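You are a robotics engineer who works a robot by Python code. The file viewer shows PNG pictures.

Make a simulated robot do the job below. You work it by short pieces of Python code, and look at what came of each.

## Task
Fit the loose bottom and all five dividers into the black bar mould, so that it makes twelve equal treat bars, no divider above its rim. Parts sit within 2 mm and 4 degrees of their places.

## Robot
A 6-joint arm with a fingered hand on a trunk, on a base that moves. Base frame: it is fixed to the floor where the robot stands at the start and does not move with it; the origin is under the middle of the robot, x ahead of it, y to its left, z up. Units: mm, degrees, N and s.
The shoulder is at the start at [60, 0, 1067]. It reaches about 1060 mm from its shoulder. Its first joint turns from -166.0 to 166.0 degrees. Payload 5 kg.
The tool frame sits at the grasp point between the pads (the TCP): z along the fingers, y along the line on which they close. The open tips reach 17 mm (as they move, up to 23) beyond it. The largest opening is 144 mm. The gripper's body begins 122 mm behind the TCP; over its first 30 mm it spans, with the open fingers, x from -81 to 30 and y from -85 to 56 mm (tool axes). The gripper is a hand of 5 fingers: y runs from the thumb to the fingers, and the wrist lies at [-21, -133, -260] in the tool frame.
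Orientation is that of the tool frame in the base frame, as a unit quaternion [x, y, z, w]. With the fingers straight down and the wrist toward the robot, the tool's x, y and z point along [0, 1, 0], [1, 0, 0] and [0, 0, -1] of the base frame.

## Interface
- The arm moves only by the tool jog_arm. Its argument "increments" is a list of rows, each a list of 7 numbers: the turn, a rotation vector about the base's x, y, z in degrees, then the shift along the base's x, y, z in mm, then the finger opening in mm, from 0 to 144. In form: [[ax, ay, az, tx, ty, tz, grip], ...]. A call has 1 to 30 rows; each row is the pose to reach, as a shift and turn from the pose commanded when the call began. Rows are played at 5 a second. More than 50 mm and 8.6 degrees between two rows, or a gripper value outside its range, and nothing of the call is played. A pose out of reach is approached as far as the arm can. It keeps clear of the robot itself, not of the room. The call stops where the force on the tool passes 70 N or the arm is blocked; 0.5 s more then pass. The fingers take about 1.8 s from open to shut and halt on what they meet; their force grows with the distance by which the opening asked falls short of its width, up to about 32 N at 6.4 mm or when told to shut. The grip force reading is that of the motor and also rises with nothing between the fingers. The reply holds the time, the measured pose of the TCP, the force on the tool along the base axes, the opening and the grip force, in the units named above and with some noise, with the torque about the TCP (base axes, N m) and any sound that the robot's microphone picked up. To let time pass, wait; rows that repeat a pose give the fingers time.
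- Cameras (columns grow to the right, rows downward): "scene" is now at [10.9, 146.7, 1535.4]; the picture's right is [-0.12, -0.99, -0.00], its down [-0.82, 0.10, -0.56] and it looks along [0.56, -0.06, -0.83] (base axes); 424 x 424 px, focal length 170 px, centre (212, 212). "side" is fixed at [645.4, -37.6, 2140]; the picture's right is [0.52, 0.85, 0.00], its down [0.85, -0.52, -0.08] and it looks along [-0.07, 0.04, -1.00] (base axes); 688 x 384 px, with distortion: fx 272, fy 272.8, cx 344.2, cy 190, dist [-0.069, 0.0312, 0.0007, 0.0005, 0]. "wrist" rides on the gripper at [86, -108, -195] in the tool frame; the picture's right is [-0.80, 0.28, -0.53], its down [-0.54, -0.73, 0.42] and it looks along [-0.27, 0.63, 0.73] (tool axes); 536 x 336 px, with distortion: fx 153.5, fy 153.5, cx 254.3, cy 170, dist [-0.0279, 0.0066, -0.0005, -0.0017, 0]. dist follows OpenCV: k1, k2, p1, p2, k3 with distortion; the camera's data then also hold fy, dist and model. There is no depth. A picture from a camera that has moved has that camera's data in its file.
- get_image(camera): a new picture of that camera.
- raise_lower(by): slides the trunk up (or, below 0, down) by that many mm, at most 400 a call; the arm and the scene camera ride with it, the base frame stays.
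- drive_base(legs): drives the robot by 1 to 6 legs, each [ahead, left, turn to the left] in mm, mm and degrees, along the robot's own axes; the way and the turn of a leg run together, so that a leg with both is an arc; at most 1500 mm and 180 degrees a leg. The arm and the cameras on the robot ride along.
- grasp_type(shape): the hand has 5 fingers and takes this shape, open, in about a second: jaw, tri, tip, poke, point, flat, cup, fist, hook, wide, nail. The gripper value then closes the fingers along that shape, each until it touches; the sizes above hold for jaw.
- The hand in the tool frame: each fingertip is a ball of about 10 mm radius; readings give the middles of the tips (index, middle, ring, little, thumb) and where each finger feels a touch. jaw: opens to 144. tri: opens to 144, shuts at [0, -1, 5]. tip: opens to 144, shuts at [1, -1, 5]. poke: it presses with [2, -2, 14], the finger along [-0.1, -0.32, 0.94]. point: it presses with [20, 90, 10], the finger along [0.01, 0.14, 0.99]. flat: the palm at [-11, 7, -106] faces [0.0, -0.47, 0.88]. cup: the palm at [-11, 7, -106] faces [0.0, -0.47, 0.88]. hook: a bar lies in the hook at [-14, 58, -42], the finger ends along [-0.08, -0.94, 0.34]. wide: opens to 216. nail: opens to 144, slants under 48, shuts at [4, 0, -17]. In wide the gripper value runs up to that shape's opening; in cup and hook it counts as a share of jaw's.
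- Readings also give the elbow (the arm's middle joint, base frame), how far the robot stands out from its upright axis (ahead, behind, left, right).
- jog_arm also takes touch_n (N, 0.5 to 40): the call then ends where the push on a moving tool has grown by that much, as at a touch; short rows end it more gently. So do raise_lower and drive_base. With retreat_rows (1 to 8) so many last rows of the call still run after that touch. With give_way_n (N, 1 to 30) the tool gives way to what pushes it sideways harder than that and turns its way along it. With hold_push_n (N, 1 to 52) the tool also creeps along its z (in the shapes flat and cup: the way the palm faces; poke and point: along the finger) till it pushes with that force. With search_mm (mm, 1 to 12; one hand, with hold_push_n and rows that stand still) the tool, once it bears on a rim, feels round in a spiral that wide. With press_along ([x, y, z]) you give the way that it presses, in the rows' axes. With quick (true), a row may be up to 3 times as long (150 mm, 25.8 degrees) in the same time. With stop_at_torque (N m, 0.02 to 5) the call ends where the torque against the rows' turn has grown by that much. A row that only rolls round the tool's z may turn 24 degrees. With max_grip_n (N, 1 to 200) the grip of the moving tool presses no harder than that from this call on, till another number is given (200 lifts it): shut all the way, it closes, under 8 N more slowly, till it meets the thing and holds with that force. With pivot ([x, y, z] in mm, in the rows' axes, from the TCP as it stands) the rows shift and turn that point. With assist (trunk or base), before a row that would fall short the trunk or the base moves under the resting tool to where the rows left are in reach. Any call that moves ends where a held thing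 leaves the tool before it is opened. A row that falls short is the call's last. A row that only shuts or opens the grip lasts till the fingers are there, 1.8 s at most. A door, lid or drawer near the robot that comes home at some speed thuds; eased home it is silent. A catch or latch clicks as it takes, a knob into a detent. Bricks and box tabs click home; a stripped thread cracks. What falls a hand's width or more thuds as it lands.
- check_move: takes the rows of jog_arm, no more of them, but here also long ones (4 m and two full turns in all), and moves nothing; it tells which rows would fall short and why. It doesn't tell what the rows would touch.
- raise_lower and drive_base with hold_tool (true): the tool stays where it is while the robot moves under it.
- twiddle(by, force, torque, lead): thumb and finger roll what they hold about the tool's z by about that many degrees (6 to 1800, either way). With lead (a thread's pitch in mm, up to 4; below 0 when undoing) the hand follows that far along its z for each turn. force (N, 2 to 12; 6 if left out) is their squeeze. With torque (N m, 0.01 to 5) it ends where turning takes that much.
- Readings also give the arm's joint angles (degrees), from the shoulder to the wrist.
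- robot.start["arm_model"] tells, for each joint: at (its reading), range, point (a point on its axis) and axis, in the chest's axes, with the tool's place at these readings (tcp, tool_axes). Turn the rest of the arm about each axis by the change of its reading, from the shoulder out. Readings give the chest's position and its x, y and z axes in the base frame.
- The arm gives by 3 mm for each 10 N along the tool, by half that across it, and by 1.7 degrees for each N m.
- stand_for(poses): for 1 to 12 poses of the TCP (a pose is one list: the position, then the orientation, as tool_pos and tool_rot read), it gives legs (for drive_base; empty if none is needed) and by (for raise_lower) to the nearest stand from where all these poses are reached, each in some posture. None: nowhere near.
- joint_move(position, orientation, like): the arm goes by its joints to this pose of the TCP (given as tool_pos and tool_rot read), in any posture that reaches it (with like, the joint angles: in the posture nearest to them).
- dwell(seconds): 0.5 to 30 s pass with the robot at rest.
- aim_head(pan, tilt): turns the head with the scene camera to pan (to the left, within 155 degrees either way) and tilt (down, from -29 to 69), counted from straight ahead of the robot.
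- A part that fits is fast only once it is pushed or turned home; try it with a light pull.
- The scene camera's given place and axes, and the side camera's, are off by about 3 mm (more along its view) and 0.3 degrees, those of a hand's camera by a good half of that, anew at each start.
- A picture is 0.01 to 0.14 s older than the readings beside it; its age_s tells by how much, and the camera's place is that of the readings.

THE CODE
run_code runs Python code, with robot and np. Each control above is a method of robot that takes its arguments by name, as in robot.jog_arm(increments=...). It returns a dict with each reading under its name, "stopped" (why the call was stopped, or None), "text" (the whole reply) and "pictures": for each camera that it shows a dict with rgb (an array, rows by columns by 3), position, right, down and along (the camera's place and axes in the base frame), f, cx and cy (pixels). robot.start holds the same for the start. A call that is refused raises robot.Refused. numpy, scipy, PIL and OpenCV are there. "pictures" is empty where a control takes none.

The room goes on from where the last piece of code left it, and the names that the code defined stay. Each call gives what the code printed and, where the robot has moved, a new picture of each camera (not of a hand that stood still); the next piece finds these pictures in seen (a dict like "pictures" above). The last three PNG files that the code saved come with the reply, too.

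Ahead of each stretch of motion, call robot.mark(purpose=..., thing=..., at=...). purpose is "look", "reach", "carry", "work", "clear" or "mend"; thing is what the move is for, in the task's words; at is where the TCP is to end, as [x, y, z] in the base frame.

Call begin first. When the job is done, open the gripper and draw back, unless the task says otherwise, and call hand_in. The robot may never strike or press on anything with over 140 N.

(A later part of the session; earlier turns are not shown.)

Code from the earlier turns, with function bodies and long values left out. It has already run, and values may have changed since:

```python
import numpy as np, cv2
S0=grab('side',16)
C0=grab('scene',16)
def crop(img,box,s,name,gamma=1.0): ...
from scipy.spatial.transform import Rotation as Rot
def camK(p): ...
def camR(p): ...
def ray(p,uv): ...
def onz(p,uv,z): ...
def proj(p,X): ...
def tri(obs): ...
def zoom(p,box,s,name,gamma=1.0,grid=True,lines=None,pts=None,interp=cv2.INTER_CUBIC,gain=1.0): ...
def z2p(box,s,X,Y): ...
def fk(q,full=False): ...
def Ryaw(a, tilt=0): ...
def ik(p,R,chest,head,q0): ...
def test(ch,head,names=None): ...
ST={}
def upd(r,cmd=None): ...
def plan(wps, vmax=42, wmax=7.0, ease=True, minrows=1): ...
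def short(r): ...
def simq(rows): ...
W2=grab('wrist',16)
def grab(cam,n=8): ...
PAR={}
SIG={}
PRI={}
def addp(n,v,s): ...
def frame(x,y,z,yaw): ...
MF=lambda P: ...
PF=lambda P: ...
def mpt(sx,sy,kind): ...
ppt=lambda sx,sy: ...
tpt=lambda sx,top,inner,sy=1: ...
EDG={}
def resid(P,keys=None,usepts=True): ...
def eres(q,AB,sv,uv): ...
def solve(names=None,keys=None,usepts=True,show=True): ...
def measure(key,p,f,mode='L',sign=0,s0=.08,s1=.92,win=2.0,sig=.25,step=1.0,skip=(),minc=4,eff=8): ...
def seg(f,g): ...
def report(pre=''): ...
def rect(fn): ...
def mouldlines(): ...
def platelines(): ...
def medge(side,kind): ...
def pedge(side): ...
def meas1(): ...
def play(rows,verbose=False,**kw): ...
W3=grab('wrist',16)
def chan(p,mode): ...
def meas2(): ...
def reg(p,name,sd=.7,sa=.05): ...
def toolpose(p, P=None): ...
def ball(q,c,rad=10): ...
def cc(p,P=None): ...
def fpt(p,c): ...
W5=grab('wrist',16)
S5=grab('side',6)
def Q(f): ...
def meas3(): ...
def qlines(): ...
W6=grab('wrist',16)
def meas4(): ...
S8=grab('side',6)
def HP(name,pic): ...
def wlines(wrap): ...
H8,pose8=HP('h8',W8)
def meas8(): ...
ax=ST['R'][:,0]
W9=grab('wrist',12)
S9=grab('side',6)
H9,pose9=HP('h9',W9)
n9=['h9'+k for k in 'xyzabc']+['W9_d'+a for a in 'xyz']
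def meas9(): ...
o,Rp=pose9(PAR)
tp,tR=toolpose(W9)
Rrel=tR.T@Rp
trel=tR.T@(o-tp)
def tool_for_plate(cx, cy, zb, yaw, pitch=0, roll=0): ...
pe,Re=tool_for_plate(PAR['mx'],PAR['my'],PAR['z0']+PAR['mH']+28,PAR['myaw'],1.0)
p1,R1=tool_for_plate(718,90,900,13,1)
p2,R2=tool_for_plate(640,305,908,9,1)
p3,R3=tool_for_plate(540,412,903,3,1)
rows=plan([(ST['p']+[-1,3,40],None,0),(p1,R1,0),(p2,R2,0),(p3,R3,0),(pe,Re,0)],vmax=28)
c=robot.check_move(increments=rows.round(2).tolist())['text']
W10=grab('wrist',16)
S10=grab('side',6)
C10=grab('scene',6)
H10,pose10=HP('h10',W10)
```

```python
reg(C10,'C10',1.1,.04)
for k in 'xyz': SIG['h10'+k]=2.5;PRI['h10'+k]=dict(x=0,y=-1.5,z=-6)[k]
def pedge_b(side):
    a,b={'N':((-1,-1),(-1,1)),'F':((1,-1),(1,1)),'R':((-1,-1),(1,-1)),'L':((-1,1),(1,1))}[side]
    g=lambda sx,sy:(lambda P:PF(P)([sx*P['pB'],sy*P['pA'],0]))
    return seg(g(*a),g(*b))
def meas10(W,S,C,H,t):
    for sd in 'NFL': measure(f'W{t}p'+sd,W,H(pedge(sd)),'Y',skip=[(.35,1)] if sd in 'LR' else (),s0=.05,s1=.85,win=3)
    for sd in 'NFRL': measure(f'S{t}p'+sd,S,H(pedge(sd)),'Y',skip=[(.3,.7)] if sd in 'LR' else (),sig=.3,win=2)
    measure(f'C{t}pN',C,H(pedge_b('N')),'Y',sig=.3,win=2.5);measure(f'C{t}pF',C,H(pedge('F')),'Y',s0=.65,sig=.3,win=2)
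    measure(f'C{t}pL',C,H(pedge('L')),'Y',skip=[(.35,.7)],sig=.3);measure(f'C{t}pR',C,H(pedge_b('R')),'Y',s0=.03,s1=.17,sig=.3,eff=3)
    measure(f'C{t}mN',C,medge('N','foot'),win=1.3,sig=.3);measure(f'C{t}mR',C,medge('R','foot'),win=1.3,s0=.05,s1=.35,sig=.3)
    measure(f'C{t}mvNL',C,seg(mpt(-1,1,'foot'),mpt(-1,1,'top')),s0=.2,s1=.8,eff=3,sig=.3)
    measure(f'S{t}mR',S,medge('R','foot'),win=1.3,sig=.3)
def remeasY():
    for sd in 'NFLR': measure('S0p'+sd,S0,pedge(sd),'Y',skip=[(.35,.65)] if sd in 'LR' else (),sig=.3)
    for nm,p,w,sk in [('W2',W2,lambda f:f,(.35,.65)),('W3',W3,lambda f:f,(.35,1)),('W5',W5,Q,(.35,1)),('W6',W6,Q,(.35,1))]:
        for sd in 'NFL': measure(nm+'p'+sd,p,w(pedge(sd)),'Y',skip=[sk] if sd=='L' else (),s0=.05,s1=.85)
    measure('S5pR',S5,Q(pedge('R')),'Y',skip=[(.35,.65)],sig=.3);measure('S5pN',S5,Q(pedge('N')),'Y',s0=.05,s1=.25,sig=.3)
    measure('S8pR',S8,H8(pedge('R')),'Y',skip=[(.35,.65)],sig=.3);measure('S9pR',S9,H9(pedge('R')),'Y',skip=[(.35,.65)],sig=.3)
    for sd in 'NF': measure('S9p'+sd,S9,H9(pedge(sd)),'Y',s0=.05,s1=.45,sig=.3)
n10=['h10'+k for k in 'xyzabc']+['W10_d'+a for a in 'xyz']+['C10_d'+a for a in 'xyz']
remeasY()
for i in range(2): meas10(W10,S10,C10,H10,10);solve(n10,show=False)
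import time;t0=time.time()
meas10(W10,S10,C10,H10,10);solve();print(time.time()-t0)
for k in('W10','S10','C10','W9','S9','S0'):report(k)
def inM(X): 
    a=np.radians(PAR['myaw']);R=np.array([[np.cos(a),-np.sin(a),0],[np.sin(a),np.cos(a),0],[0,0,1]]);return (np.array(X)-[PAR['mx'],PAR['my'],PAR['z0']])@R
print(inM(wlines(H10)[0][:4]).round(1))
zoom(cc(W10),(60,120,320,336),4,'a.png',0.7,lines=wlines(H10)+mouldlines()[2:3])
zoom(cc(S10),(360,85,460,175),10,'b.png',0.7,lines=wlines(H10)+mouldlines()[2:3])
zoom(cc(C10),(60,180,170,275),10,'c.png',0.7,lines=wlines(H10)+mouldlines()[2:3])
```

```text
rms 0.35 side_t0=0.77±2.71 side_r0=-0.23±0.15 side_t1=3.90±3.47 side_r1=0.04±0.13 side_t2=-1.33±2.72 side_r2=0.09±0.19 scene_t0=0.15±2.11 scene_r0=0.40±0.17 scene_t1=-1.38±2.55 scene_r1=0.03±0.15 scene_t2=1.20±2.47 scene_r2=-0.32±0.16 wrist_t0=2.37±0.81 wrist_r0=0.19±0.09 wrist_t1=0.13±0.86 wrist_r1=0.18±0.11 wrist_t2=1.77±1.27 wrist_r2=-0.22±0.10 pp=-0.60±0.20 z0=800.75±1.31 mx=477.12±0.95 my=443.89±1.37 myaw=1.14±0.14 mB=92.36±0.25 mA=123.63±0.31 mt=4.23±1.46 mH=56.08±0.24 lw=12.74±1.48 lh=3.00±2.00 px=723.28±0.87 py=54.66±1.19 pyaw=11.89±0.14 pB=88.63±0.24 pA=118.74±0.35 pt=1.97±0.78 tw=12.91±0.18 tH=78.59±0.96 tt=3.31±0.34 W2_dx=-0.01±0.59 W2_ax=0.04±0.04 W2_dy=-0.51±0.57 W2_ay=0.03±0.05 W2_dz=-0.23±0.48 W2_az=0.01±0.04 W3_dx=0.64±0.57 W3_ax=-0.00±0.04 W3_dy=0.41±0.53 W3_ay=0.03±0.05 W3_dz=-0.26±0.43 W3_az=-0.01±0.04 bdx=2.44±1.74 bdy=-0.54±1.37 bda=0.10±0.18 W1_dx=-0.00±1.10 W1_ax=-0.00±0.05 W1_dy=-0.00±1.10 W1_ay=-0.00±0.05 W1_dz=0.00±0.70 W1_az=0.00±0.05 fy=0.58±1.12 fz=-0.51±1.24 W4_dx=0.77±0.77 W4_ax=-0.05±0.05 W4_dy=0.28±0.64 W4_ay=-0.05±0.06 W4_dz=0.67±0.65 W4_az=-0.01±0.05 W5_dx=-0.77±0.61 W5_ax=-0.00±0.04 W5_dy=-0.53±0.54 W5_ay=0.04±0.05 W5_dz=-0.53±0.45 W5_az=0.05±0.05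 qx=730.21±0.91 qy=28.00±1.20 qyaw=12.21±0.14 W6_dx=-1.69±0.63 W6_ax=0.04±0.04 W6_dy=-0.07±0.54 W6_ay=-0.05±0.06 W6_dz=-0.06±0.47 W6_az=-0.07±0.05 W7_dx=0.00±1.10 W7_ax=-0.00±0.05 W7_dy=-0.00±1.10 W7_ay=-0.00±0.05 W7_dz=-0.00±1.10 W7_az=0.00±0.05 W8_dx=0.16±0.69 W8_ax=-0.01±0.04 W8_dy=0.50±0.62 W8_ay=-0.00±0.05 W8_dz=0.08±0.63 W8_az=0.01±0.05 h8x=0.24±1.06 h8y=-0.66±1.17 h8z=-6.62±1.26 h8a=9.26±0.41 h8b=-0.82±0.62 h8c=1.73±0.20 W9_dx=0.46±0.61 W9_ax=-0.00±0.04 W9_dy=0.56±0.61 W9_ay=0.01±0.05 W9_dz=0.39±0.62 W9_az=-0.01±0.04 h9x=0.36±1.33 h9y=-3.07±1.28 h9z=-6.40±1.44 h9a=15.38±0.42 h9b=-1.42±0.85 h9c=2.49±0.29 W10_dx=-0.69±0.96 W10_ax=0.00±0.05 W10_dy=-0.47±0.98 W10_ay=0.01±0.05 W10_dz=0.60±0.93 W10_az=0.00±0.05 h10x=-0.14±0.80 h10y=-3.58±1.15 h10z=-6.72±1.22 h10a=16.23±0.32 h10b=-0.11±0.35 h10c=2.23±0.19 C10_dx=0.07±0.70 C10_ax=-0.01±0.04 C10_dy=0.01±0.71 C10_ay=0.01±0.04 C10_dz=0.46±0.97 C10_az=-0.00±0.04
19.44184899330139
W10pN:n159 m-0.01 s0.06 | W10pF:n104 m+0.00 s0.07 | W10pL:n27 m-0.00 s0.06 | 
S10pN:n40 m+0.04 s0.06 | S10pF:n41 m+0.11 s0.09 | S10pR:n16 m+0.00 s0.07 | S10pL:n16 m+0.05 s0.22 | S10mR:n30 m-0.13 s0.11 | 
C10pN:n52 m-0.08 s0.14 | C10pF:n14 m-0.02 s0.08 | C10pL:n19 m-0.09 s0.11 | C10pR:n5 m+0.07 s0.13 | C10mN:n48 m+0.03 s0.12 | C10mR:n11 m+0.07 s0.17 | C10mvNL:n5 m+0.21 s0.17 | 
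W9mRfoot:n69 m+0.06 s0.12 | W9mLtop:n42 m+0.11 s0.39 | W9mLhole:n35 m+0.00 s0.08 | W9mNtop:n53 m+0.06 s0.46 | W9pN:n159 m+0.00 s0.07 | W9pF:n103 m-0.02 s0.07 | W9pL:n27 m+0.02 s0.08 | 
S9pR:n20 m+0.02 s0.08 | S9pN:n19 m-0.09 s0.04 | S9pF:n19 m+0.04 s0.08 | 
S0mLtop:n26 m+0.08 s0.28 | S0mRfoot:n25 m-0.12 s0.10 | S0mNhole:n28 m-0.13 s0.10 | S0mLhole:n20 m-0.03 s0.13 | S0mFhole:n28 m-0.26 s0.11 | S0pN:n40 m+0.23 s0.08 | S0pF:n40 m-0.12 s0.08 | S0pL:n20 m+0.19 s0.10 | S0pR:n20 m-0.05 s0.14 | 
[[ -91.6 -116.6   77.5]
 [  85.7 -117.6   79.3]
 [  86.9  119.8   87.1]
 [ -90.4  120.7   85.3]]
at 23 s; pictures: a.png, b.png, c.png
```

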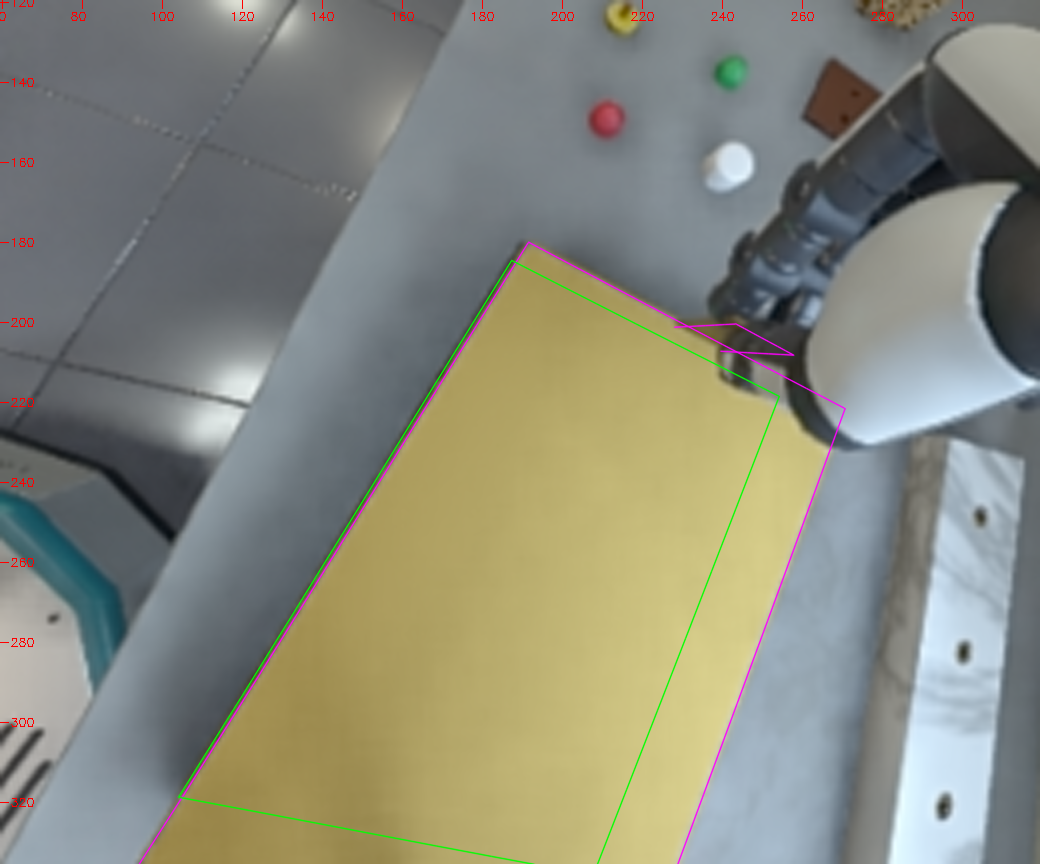

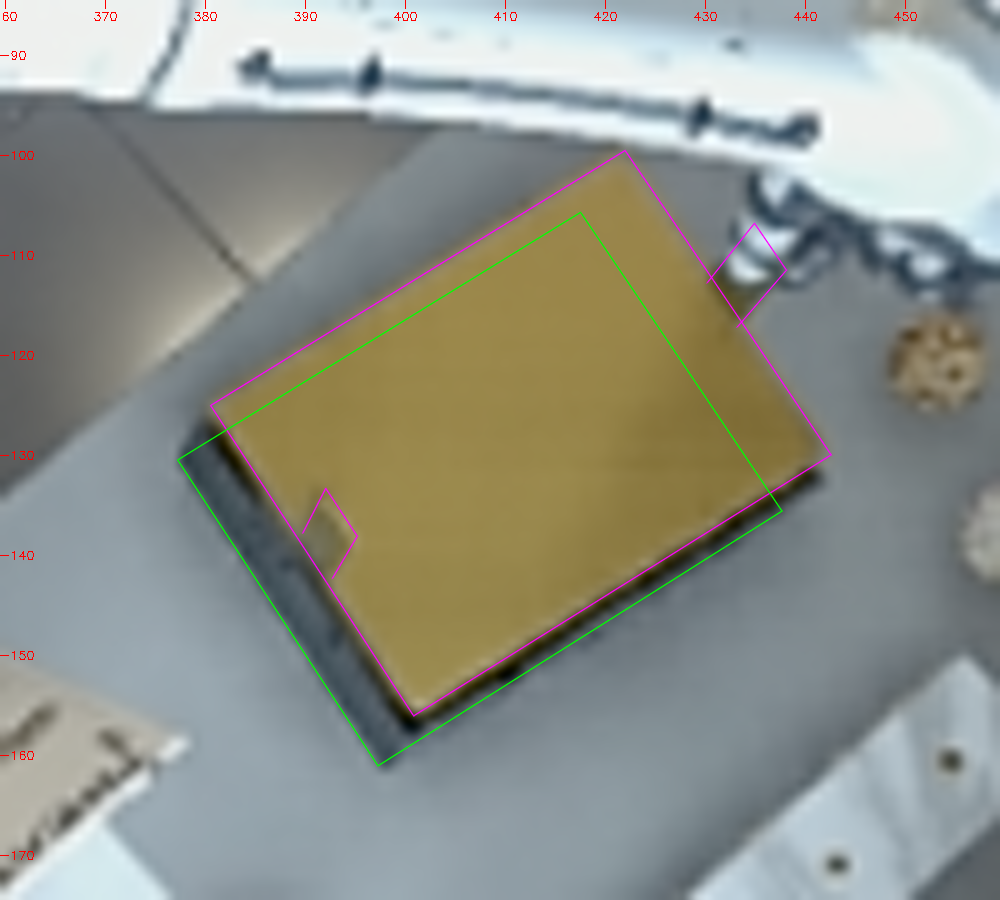

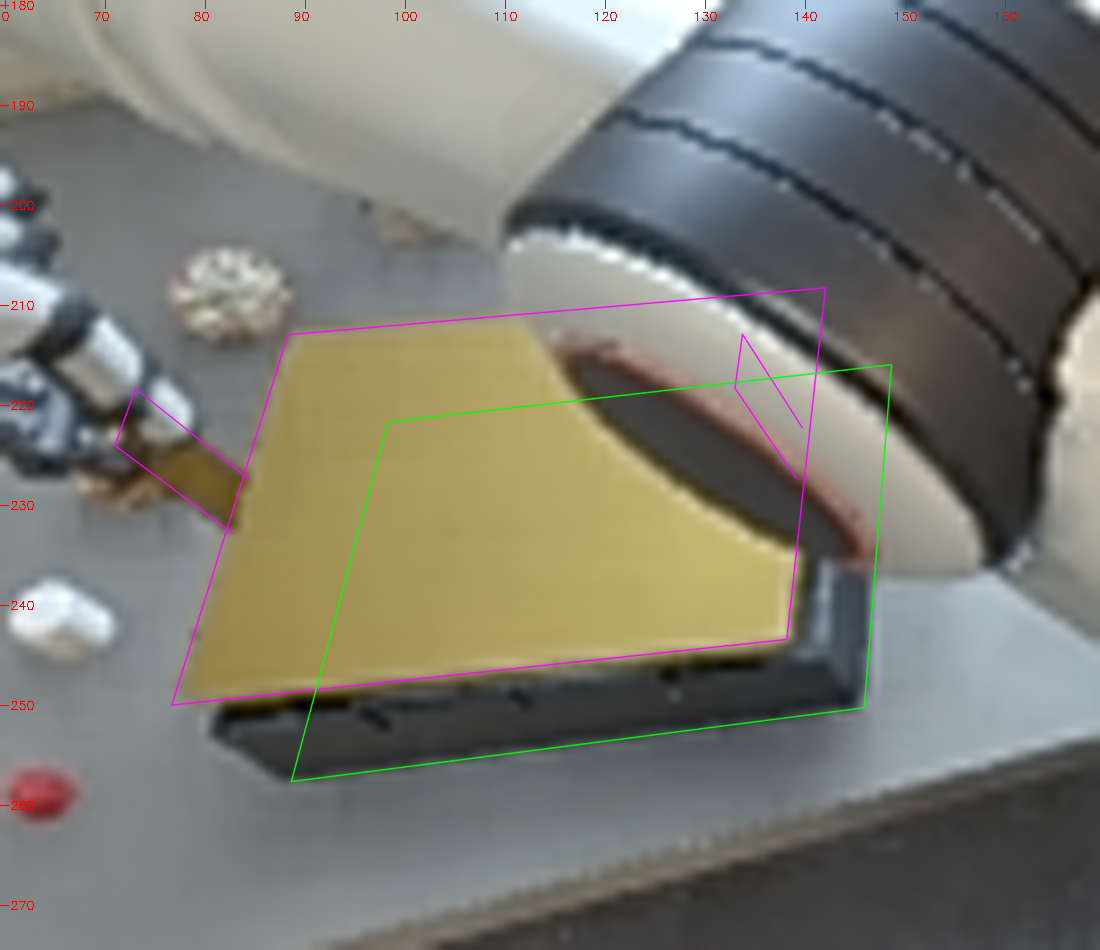

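```python
def setrel(pose,pic):
    global Rrel,trel,TP0,TR0
    o,Rp=pose(PAR);TP0,TR0=toolpose(pic);Rrel=TR0.T@Rp;trel=TR0.T@(o-TP0)
def prow(dx,dy,zb,pitch,g=0,roll=0,dyaw=0):
    c=MF(PAR)([dx,dy,zb]);p,R=tool_for_plate(*c,PAR['myaw']+dyaw,pitch,roll)
    return list(Rot.from_matrix(R@TR0.T).as_rotvec(degrees=True))+list(p-TP0)+[g]
setrel(pose10,W10)
rows=np.array([prow(-1,2.2,77,2.6),prow(0,2.5,72,3.5),prow(0,2.5,66,4),prow(0,2.5,60,4),prow(0,2,55,4)]);print(rows.round(2))
r=play(rows,verbose=True,touch_n=3)
W11=grab('wrist',16);reg(W11,'W11',1.1);S11=grab('side',6);C11=grab('scene',6);reg(C11,'C11',1.1,.04)
H11,pose11=HP('h11',W11)
for k in 'xyzabc': PAR['h11'+k]=PAR['h10'+k]
for k in 'xyz': PRI['h11'+k]=PAR['h10'+k];SIG['h11'+k]=1
n11=['h11'+k for k in 'xyzabc']+['W11_d'+a for a in 'xyz']+['C11_d'+a for a in 'xyz']
zoom(cc(W11),(60,120,320,336),4,'a.png',0.7,lines=wlines(H11)[:1])
zoom(cc(S11),(360,85,460,175),10,'b.png',0.6)
zoom(cc(C11),(60,180,170,275),10,'c.png',0.6)
```

```text
[[  0.71   0.6    0.32   1.46  -0.35  -1.84   0.  ]
 [  1.61   0.62   0.32   2.48  -1.25  -5.04   0.  ]
 [  2.11   0.62   0.32   2.49  -1.93 -10.05   0.  ]
 [  2.11   0.62   0.32   2.49  -1.93 -16.05   0.  ]
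 [  2.11   0.62   0.32   2.5   -2.43 -21.05   0.  ]]
clock: 25.0
tool_pos: [475.0, 558.0, 934.4]
tool_rot: [0.009, 0.994, -0.108, 0.003]
ft_force: [0.1, -0.5, -1.3]
torque: [0.12, 0.05, 0.0]
finger_gap: 0.2
gripper_force: 32.1
shape: tri
fingertips: [[11.8, 5.6, 6.0], [-13.9, 6.3, 5.1], [-35.0, -5.9, -92.5], [-52.1, -7.4, -99.2], [0.2, -10.9, 4.0]]
touch: [[12.1, -0.6, 8.2], [-14.6, -0.1, 7.0], -, -, [0.1, -3.6, 2.0]]
joint angles: [-56.9, 45.2, 0.0, 59.9, -1.8, 63.6, -55.9]
elbow: [271.8, 139.6, 1288.9]
joints allow a turn about the tool's z of: [100.0, -30.0]
trunk travel left (down, up): [-476.0, 114.0]
robot x, y, heading: [59.9, -92.4, 0.2]
stands out: [507.0, 319.0, 736.0, 319.0]
chest position: [61.0, -91.8, 1066.5]
chest axes: [[1.0, 0.0031, -0.0008], [-0.0031, 1.0, -0.0024], [0.0008, 0.0024, 1.0]]
head pan, tilt: [-6.6, 55.8]
at 25 s; pictures: scene, wrist, side, a.png, b.png, c.png
```

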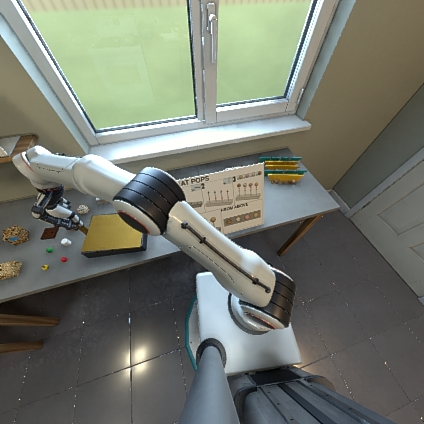

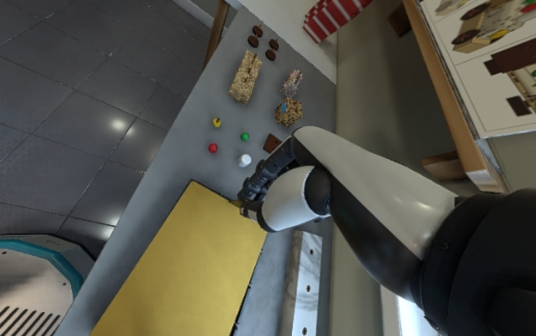

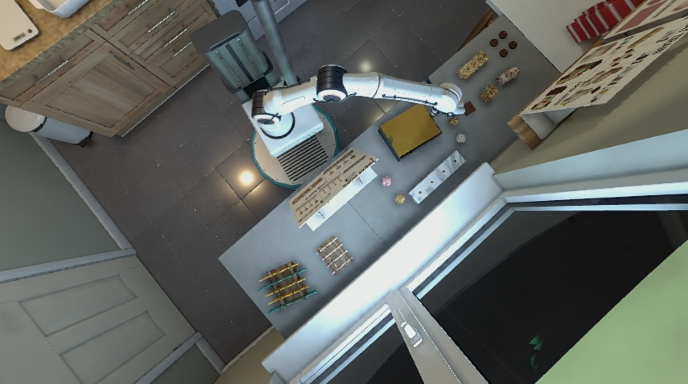

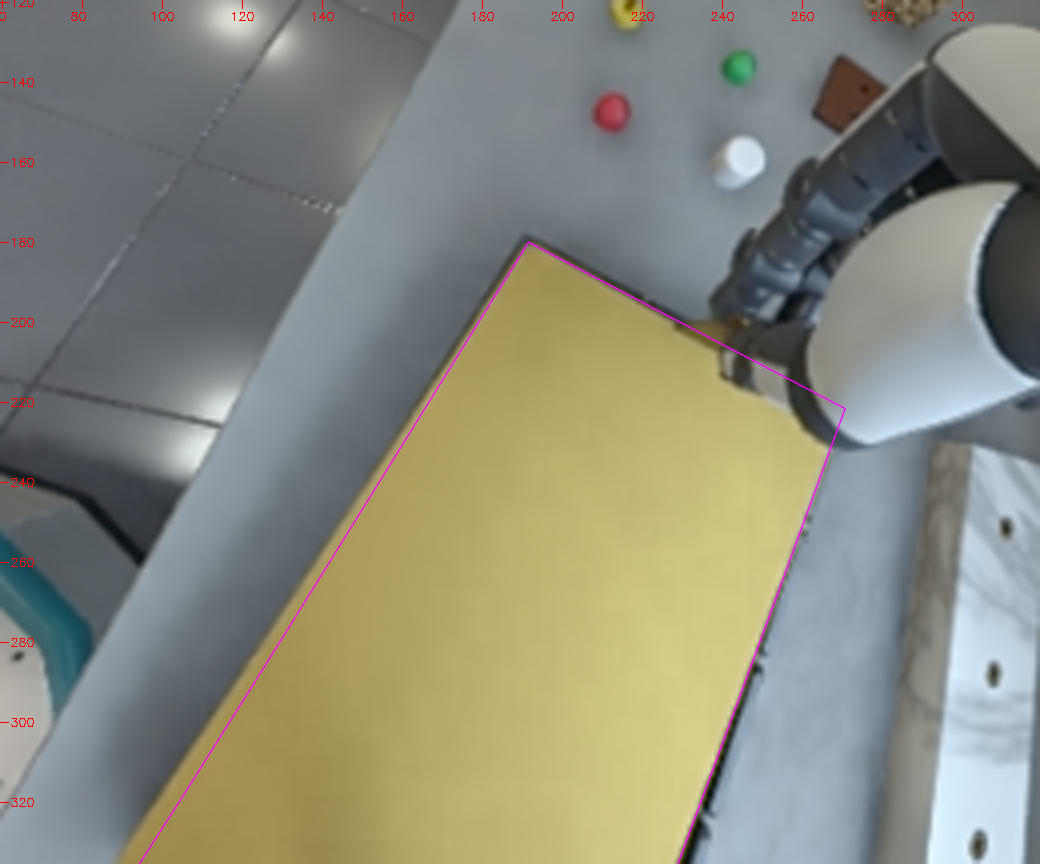

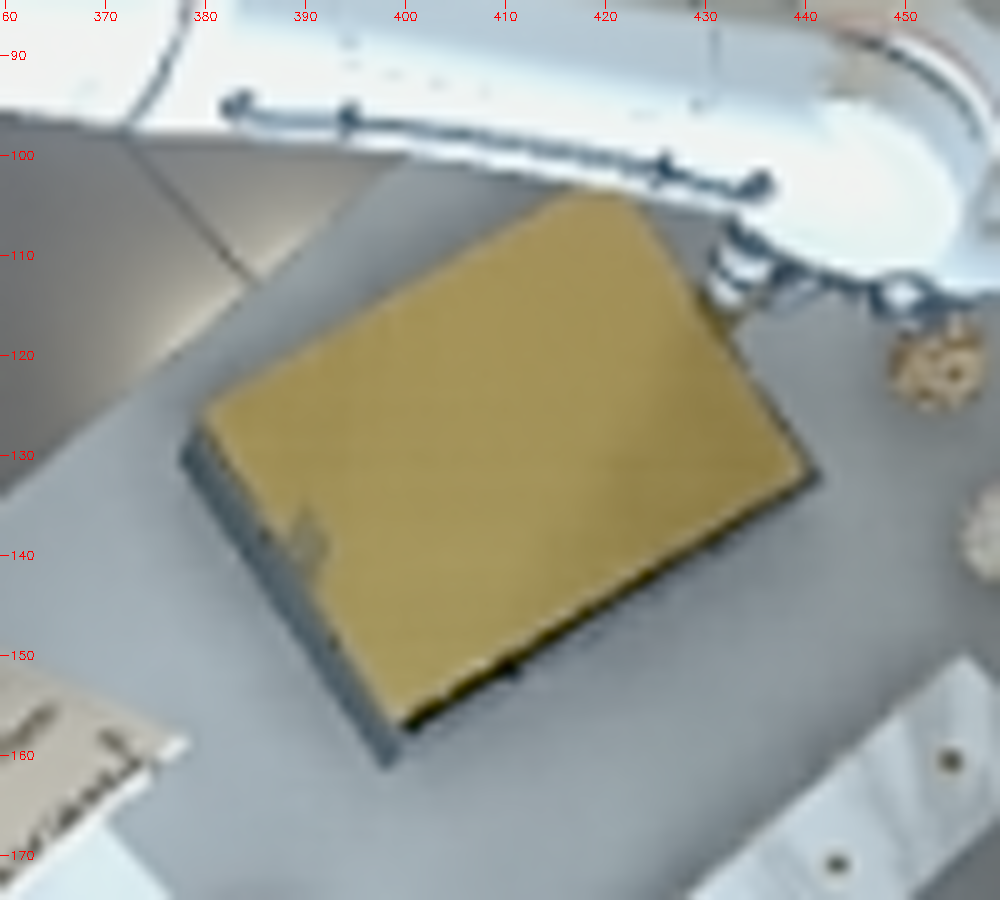

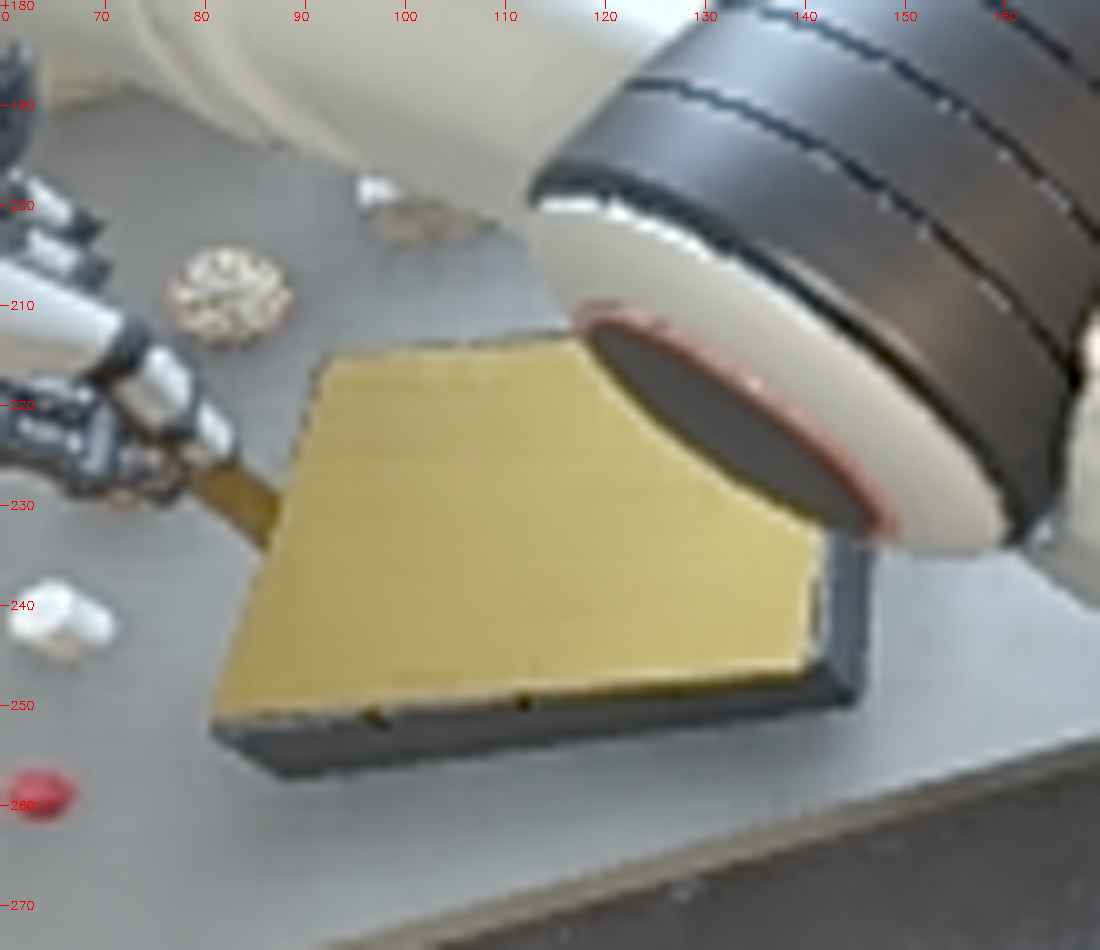

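```python
for k,v in dict(b=PAR['h10b'],a=13,c=1.5).items(): PAR['h11'+k]=v
def meas11():
    meas10(W11,S11,C11,H11,11)
    measure('W11mL',W11,medge('L','top'),s0=.04,s1=.28,win=2.5,sign=0)
    measure('W11mN',W11,medge('N','top'),s0=.8,s1=.97,win=2.5)
    measure('W11mF',W11,medge('F','top'),s0=.3,s1=.5,win=2.5)
for i in range(3): meas10(W11,S11,C11,H11,11);solve(n11,show=(i==2))
for k in('W11','S11','C11'):report(k)
print(inM(wlines(H11)[0][:4]).round(1))
zoom(cc(W11),(160,170,250,250),11,'a.png',0.6,lines=wlines(H11)[:1]+[(mouldlines()[0],(0,255,0))])
zoom(cc(W11),(200,220,290,336),9,'b.png',0.6,lines=wlines(H11)[:1]+[(mouldlines()[0],(0,255,0))])
zoom(cc(C11),(70,200,160,265),12,'c.png',0.6,lines=wlines(H11)[:1]+[(mouldlines()[0],(0,255,0))])
```

```text
rms 0.34 h11x=-1.54±0.46 h11y=-2.86±0.53 h11z=-7.45±0.56 h11a=13.72±0.23 h11b=1.26±0.29 h11c=0.95±0.13 W11_dx=-0.72±0.32 W11_dy=0.18±0.45 W11_dz=0.74±0.80 C11_dx=0.48±0.48 C11_dy=0.01±0.51 C11_dz=0.06±0.87
W11pN:n165 m-0.02 s0.05 | W11pF:n104 m+0.01 s0.08 | W11pL:n27 m+0.01 s0.07 | 
S11pN:n40 m-0.01 s0.12 | S11pF:n40 m+0.14 s0.14 | S11pR:n16 m+0.13 s0.09 | S11pL:n16 m-0.09 s0.22 | S11mR:n30 m-0.13 s0.11 | 
C11pN:n50 m-0.05 s0.19 | C11pF:n14 m-0.04 s0.20 | C11pL:n18 m-0.03 s0.15 | C11pR:n5 m+0.01 s0.15 | C11mN:n48 m+0.01 s0.12 | C11mR:n11 m+0.03 s0.18 | C11mvNL:n5 m+0.23 s0.14 | 
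[[ -96.  -117.7   61.2]
 [  81.1 -122.4   58.3]
 [  87.5  114.9   64.2]
 [ -89.6  119.6   67. ]]
at 25 s; pictures: a.png, b.png, c.png
```

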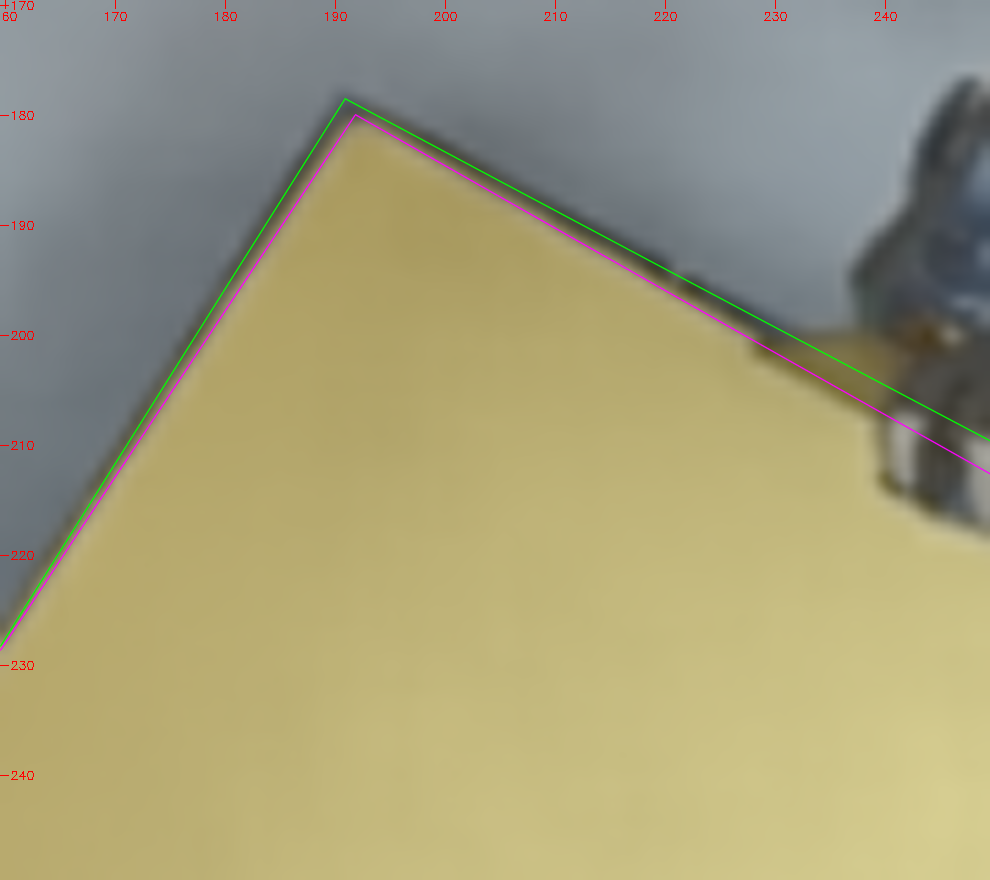

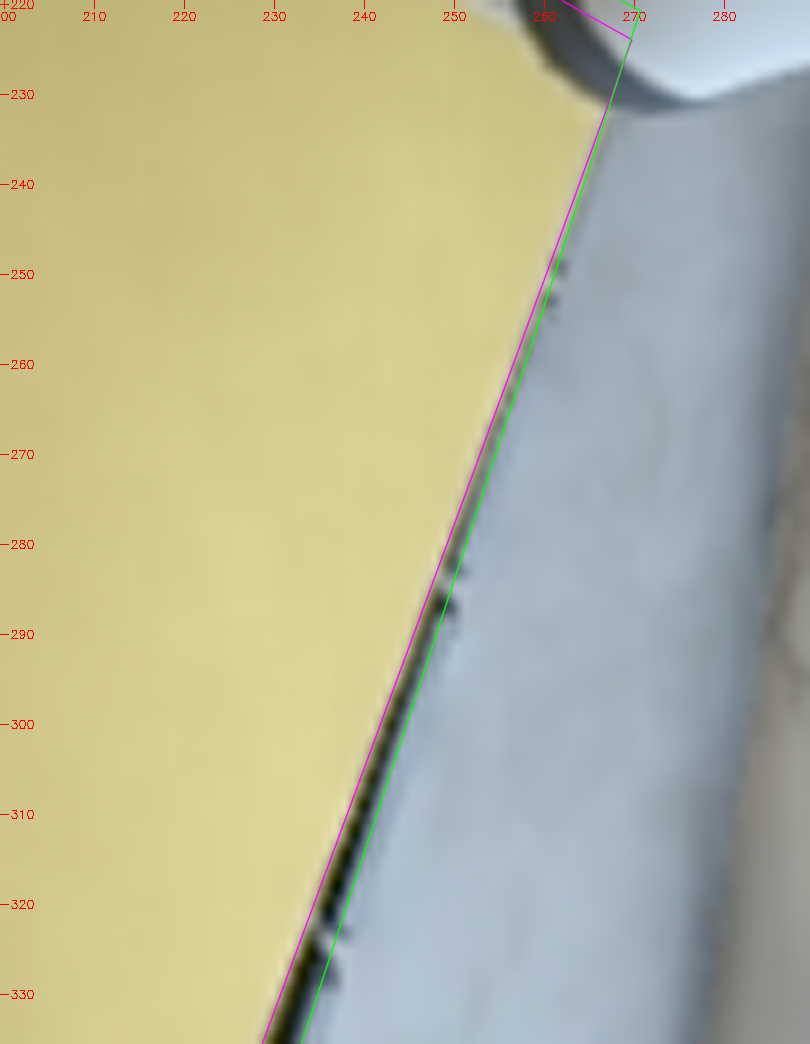

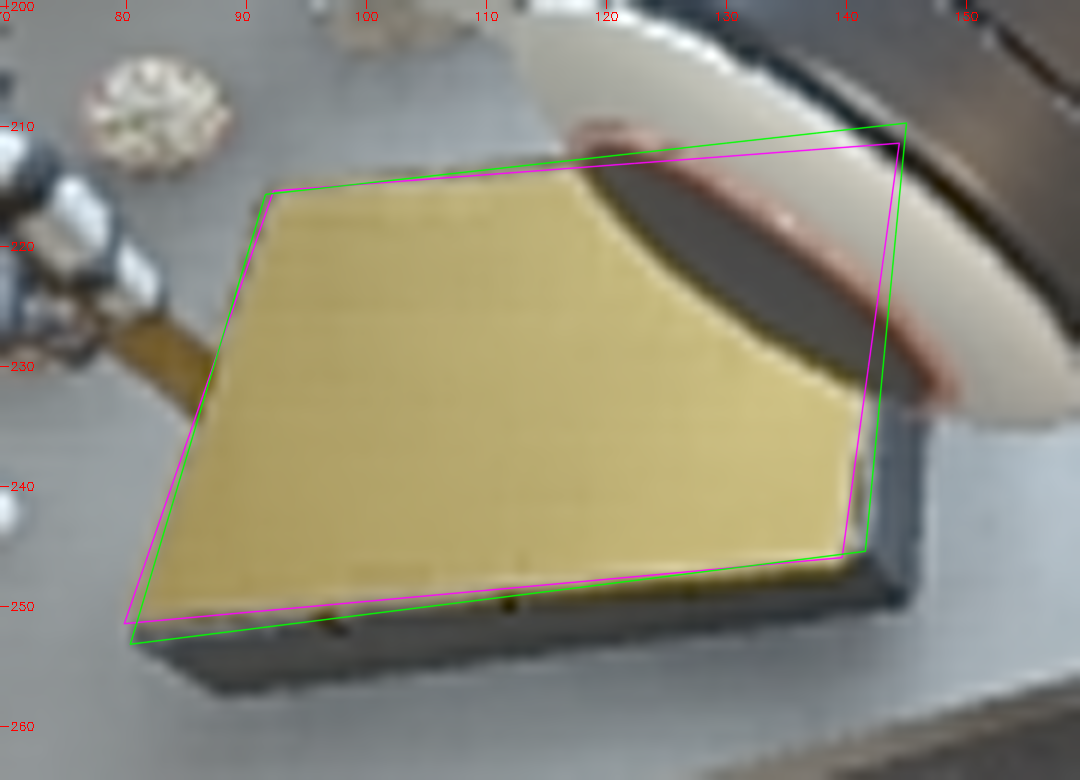

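```python
r=play([[0,0,1.75*s,1.2*min(1,2*s),3.8*min(1,2*s),0,0] for s in(.25,.5,.75,1,1)],verbose=True,touch_n=5)
W12=grab('wrist',16);reg(W12,'W12',1.1);S12=grab('side',6);C12=grab('scene',6);reg(C12,'C12',1.1,.04)
H12,pose12=HP('h12',W12)
for k in 'xyzabc': PAR['h12'+k]=PAR['h11'+k]
for k in 'xyz': PRI['h12'+k]=PAR['h11'+k];SIG['h12'+k]=1
n12=['h12'+k for k in 'xyzabc']+['W12_d'+a for a in 'xyz']+['C12_d'+a for a in 'xyz']
zoom(cc(W12),(60,120,320,336),4,'a.png',0.7)
zoom(cc(S12),(360,85,460,175),10,'b.png',0.6)
zoom(cc(C12),(60,180,170,275),10,'c.png',0.6)
```

```text
clock: 26.3
tool_pos: [476.8, 562.1, 934.9]
tool_rot: [-0.004, 0.994, -0.105, 0.005]
ft_force: [-0.2, 0.8, -3.0]
torque: [0.31, 0.06, -0.07]
finger_gap: 0.2
gripper_force: 32.3
shape: tri
fingertips: [[13.4, 5.6, 5.4], [-13.9, 6.3, 5.1], [-35.0, -5.9, -92.5], [-52.1, -7.4, -99.2], [1.9, -11.5, 4.3]]
touch: [[14.6, 0.1, 8.8], [-12.7, 0.5, 7.0], -, -, [1.2, -3.5, 0.8]]
joint angles: [-56.8, 46.1, 0.0, 58.3, -1.5, 64.6, -58.0]
elbow: [273.0, 145.1, 1284.2]
joints allow a turn about the tool's z of: [100.0, -30.0]
trunk travel left (down, up): [-476.0, 114.0]
robot x, y, heading: [59.9, -92.4, 0.2]
stands out: [506.0, 319.0, 740.0, 319.0]
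chest position: [61.1, -91.8, 1066.5]
chest axes: [[1.0, 0.0031, -0.0008], [-0.0031, 1.0, -0.0024], [0.0008, 0.0024, 1.0]]
head pan, tilt: [-6.6, 55.8]
at 26 s; pictures: scene, wrist, side, a.png, b.png, c.png
```

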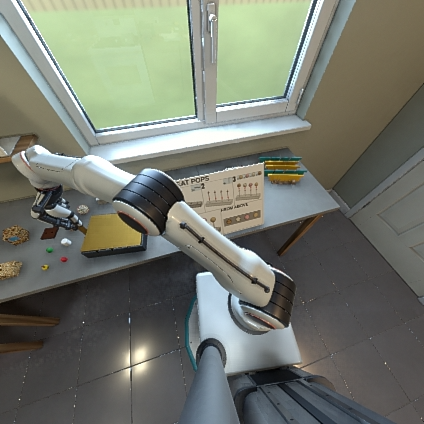

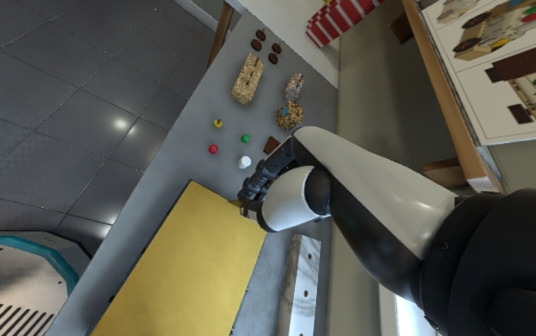

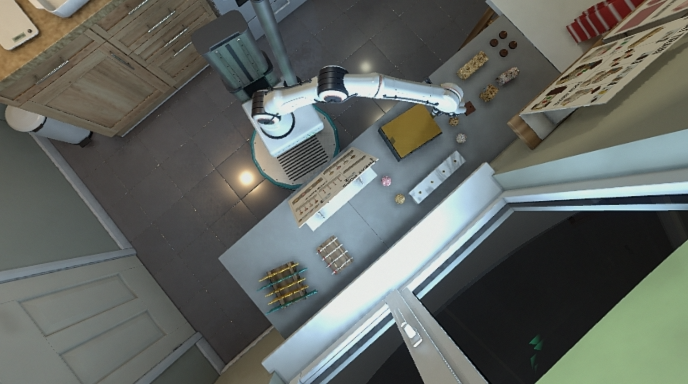

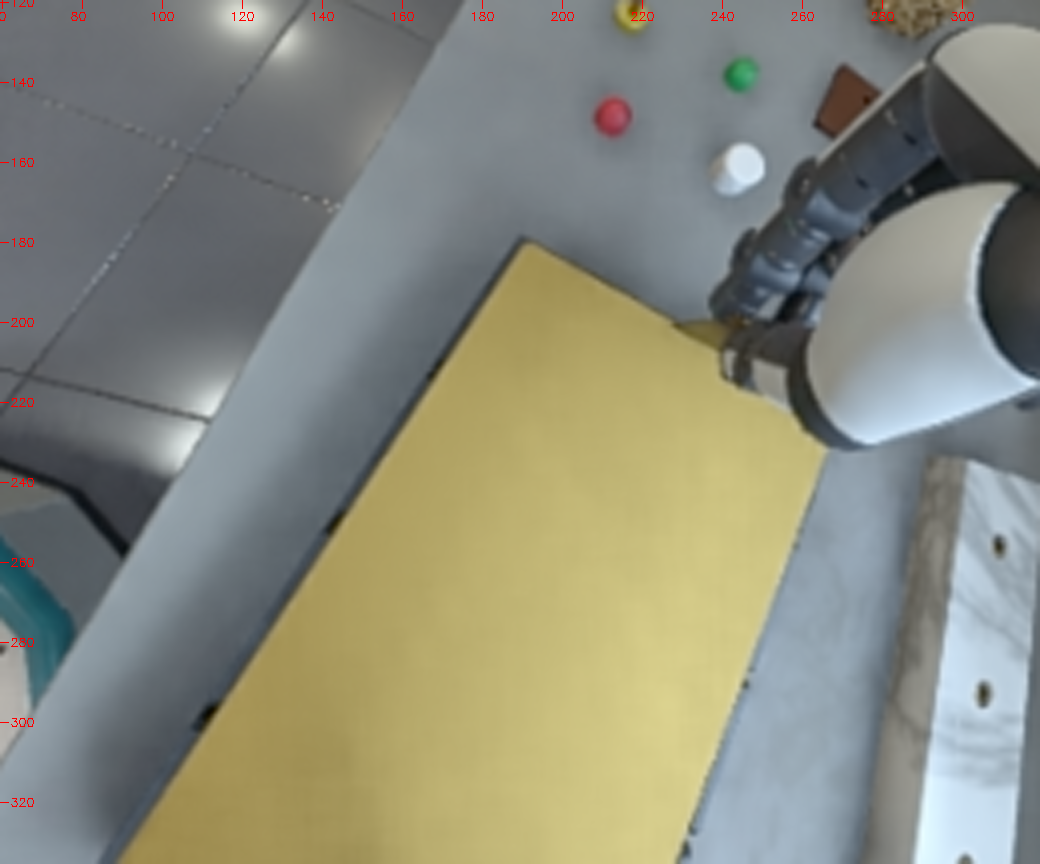

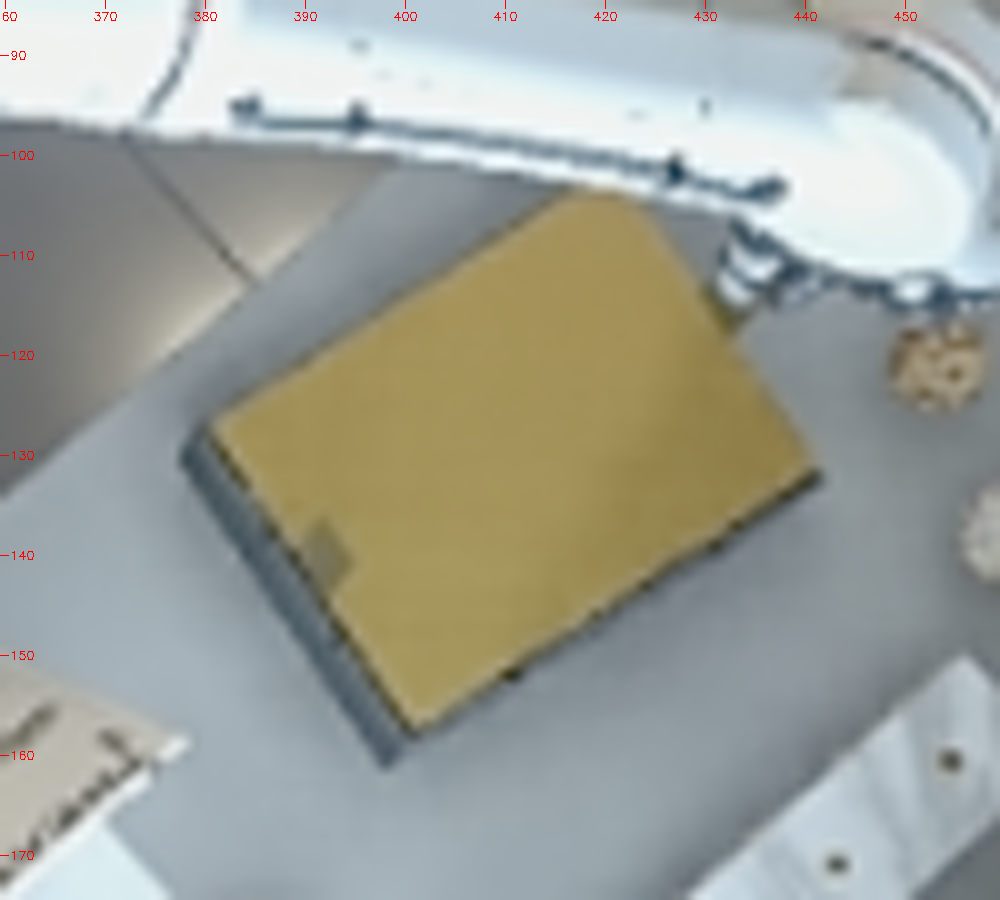

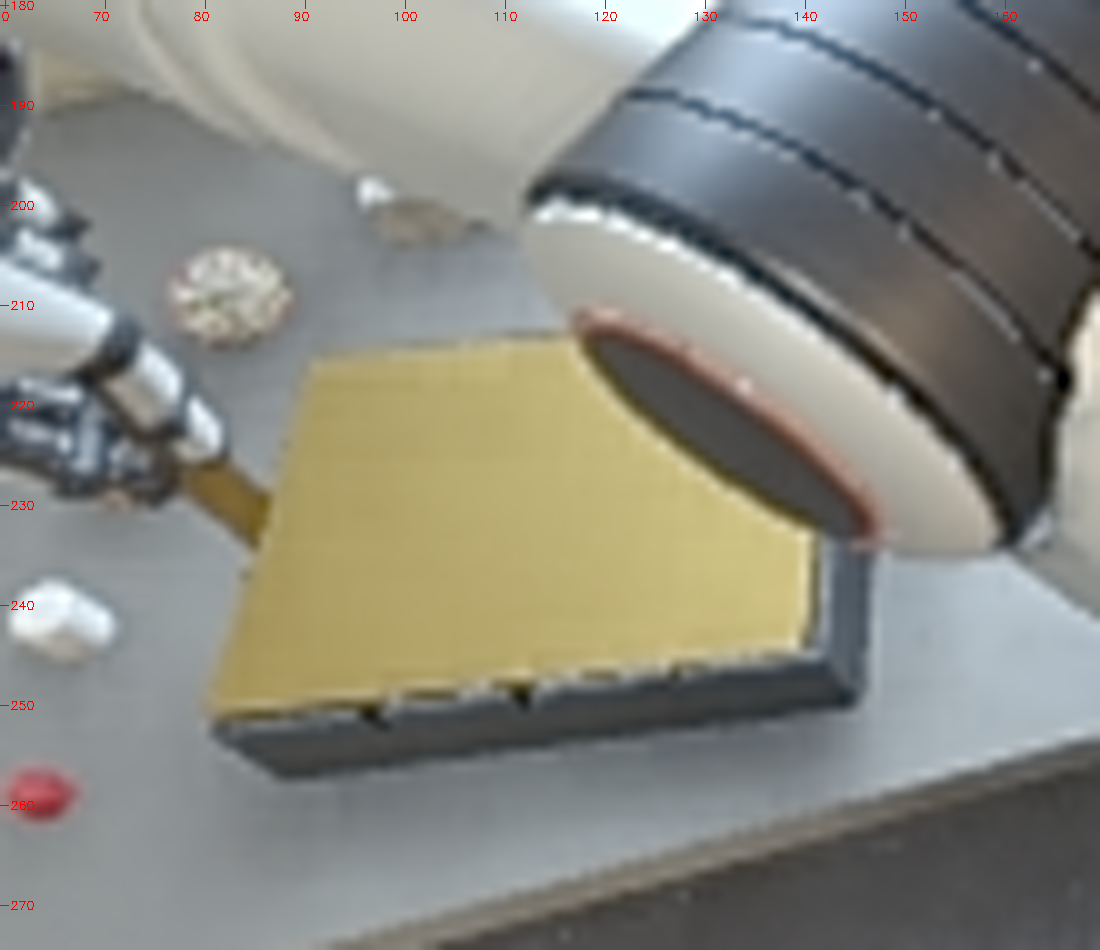

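```python
PAR['h12a']=16;PAR['h12b']=0
for i in range(3):
    meas10(W12,S12,C12,H12,12)
    for k in('C12pN','C12pR'): EDG.pop(k,None)
    solve(n12,show=(i==2))
for k in('W12','S12','C12'):report(k)
print(inM(wlines(H12)[0][:4]).round(1))
zoom(cc(W12),(80,170,280,336),5.5,'a.png',0.6,lines=wlines(H12)[:1]+[(mouldlines()[0],(0,255,0))])
```

```text
rms 0.33 h12x=-0.43±0.59 h12y=-2.94±0.54 h12z=-7.00±0.60 h12a=14.26±0.27 h12b=1.11±0.40 h12c=1.41±0.16 W12_dx=-0.88±0.37 W12_dy=1.77±0.50 W12_dz=0.49±0.80 C12_dx=0.51±0.50 C12_dy=0.14±0.54 C12_dz=0.38±0.90
W12pN:n164 m-0.01 s0.06 | W12pF:n104 m+0.01 s0.08 | W12pL:n27 m-0.03 s0.06 | 
S12pN:n40 m-0.09 s0.23 | S12pF:n40 m+0.15 s0.12 | S12pR:n16 m+0.05 s0.08 | S12pL:n16 m+0.10 s0.24 | S12mR:n30 m-0.13 s0.11 | 
C12pF:n14 m-0.06 s0.12 | C12pL:n18 m-0.09 s0.11 | C12mN:n48 m-0.01 s0.13 | C12mR:n11 m+0.05 s0.18 | C12mvNL:n5 m+0.21 s0.14 | 
[[ -87.4 -116.2   59.1]
 [  89.8 -114.5   56.6]
 [  87.6  122.9   65.1]
 [ -89.7  121.1   67.6]]
at 26 s; pictures: a.png
```

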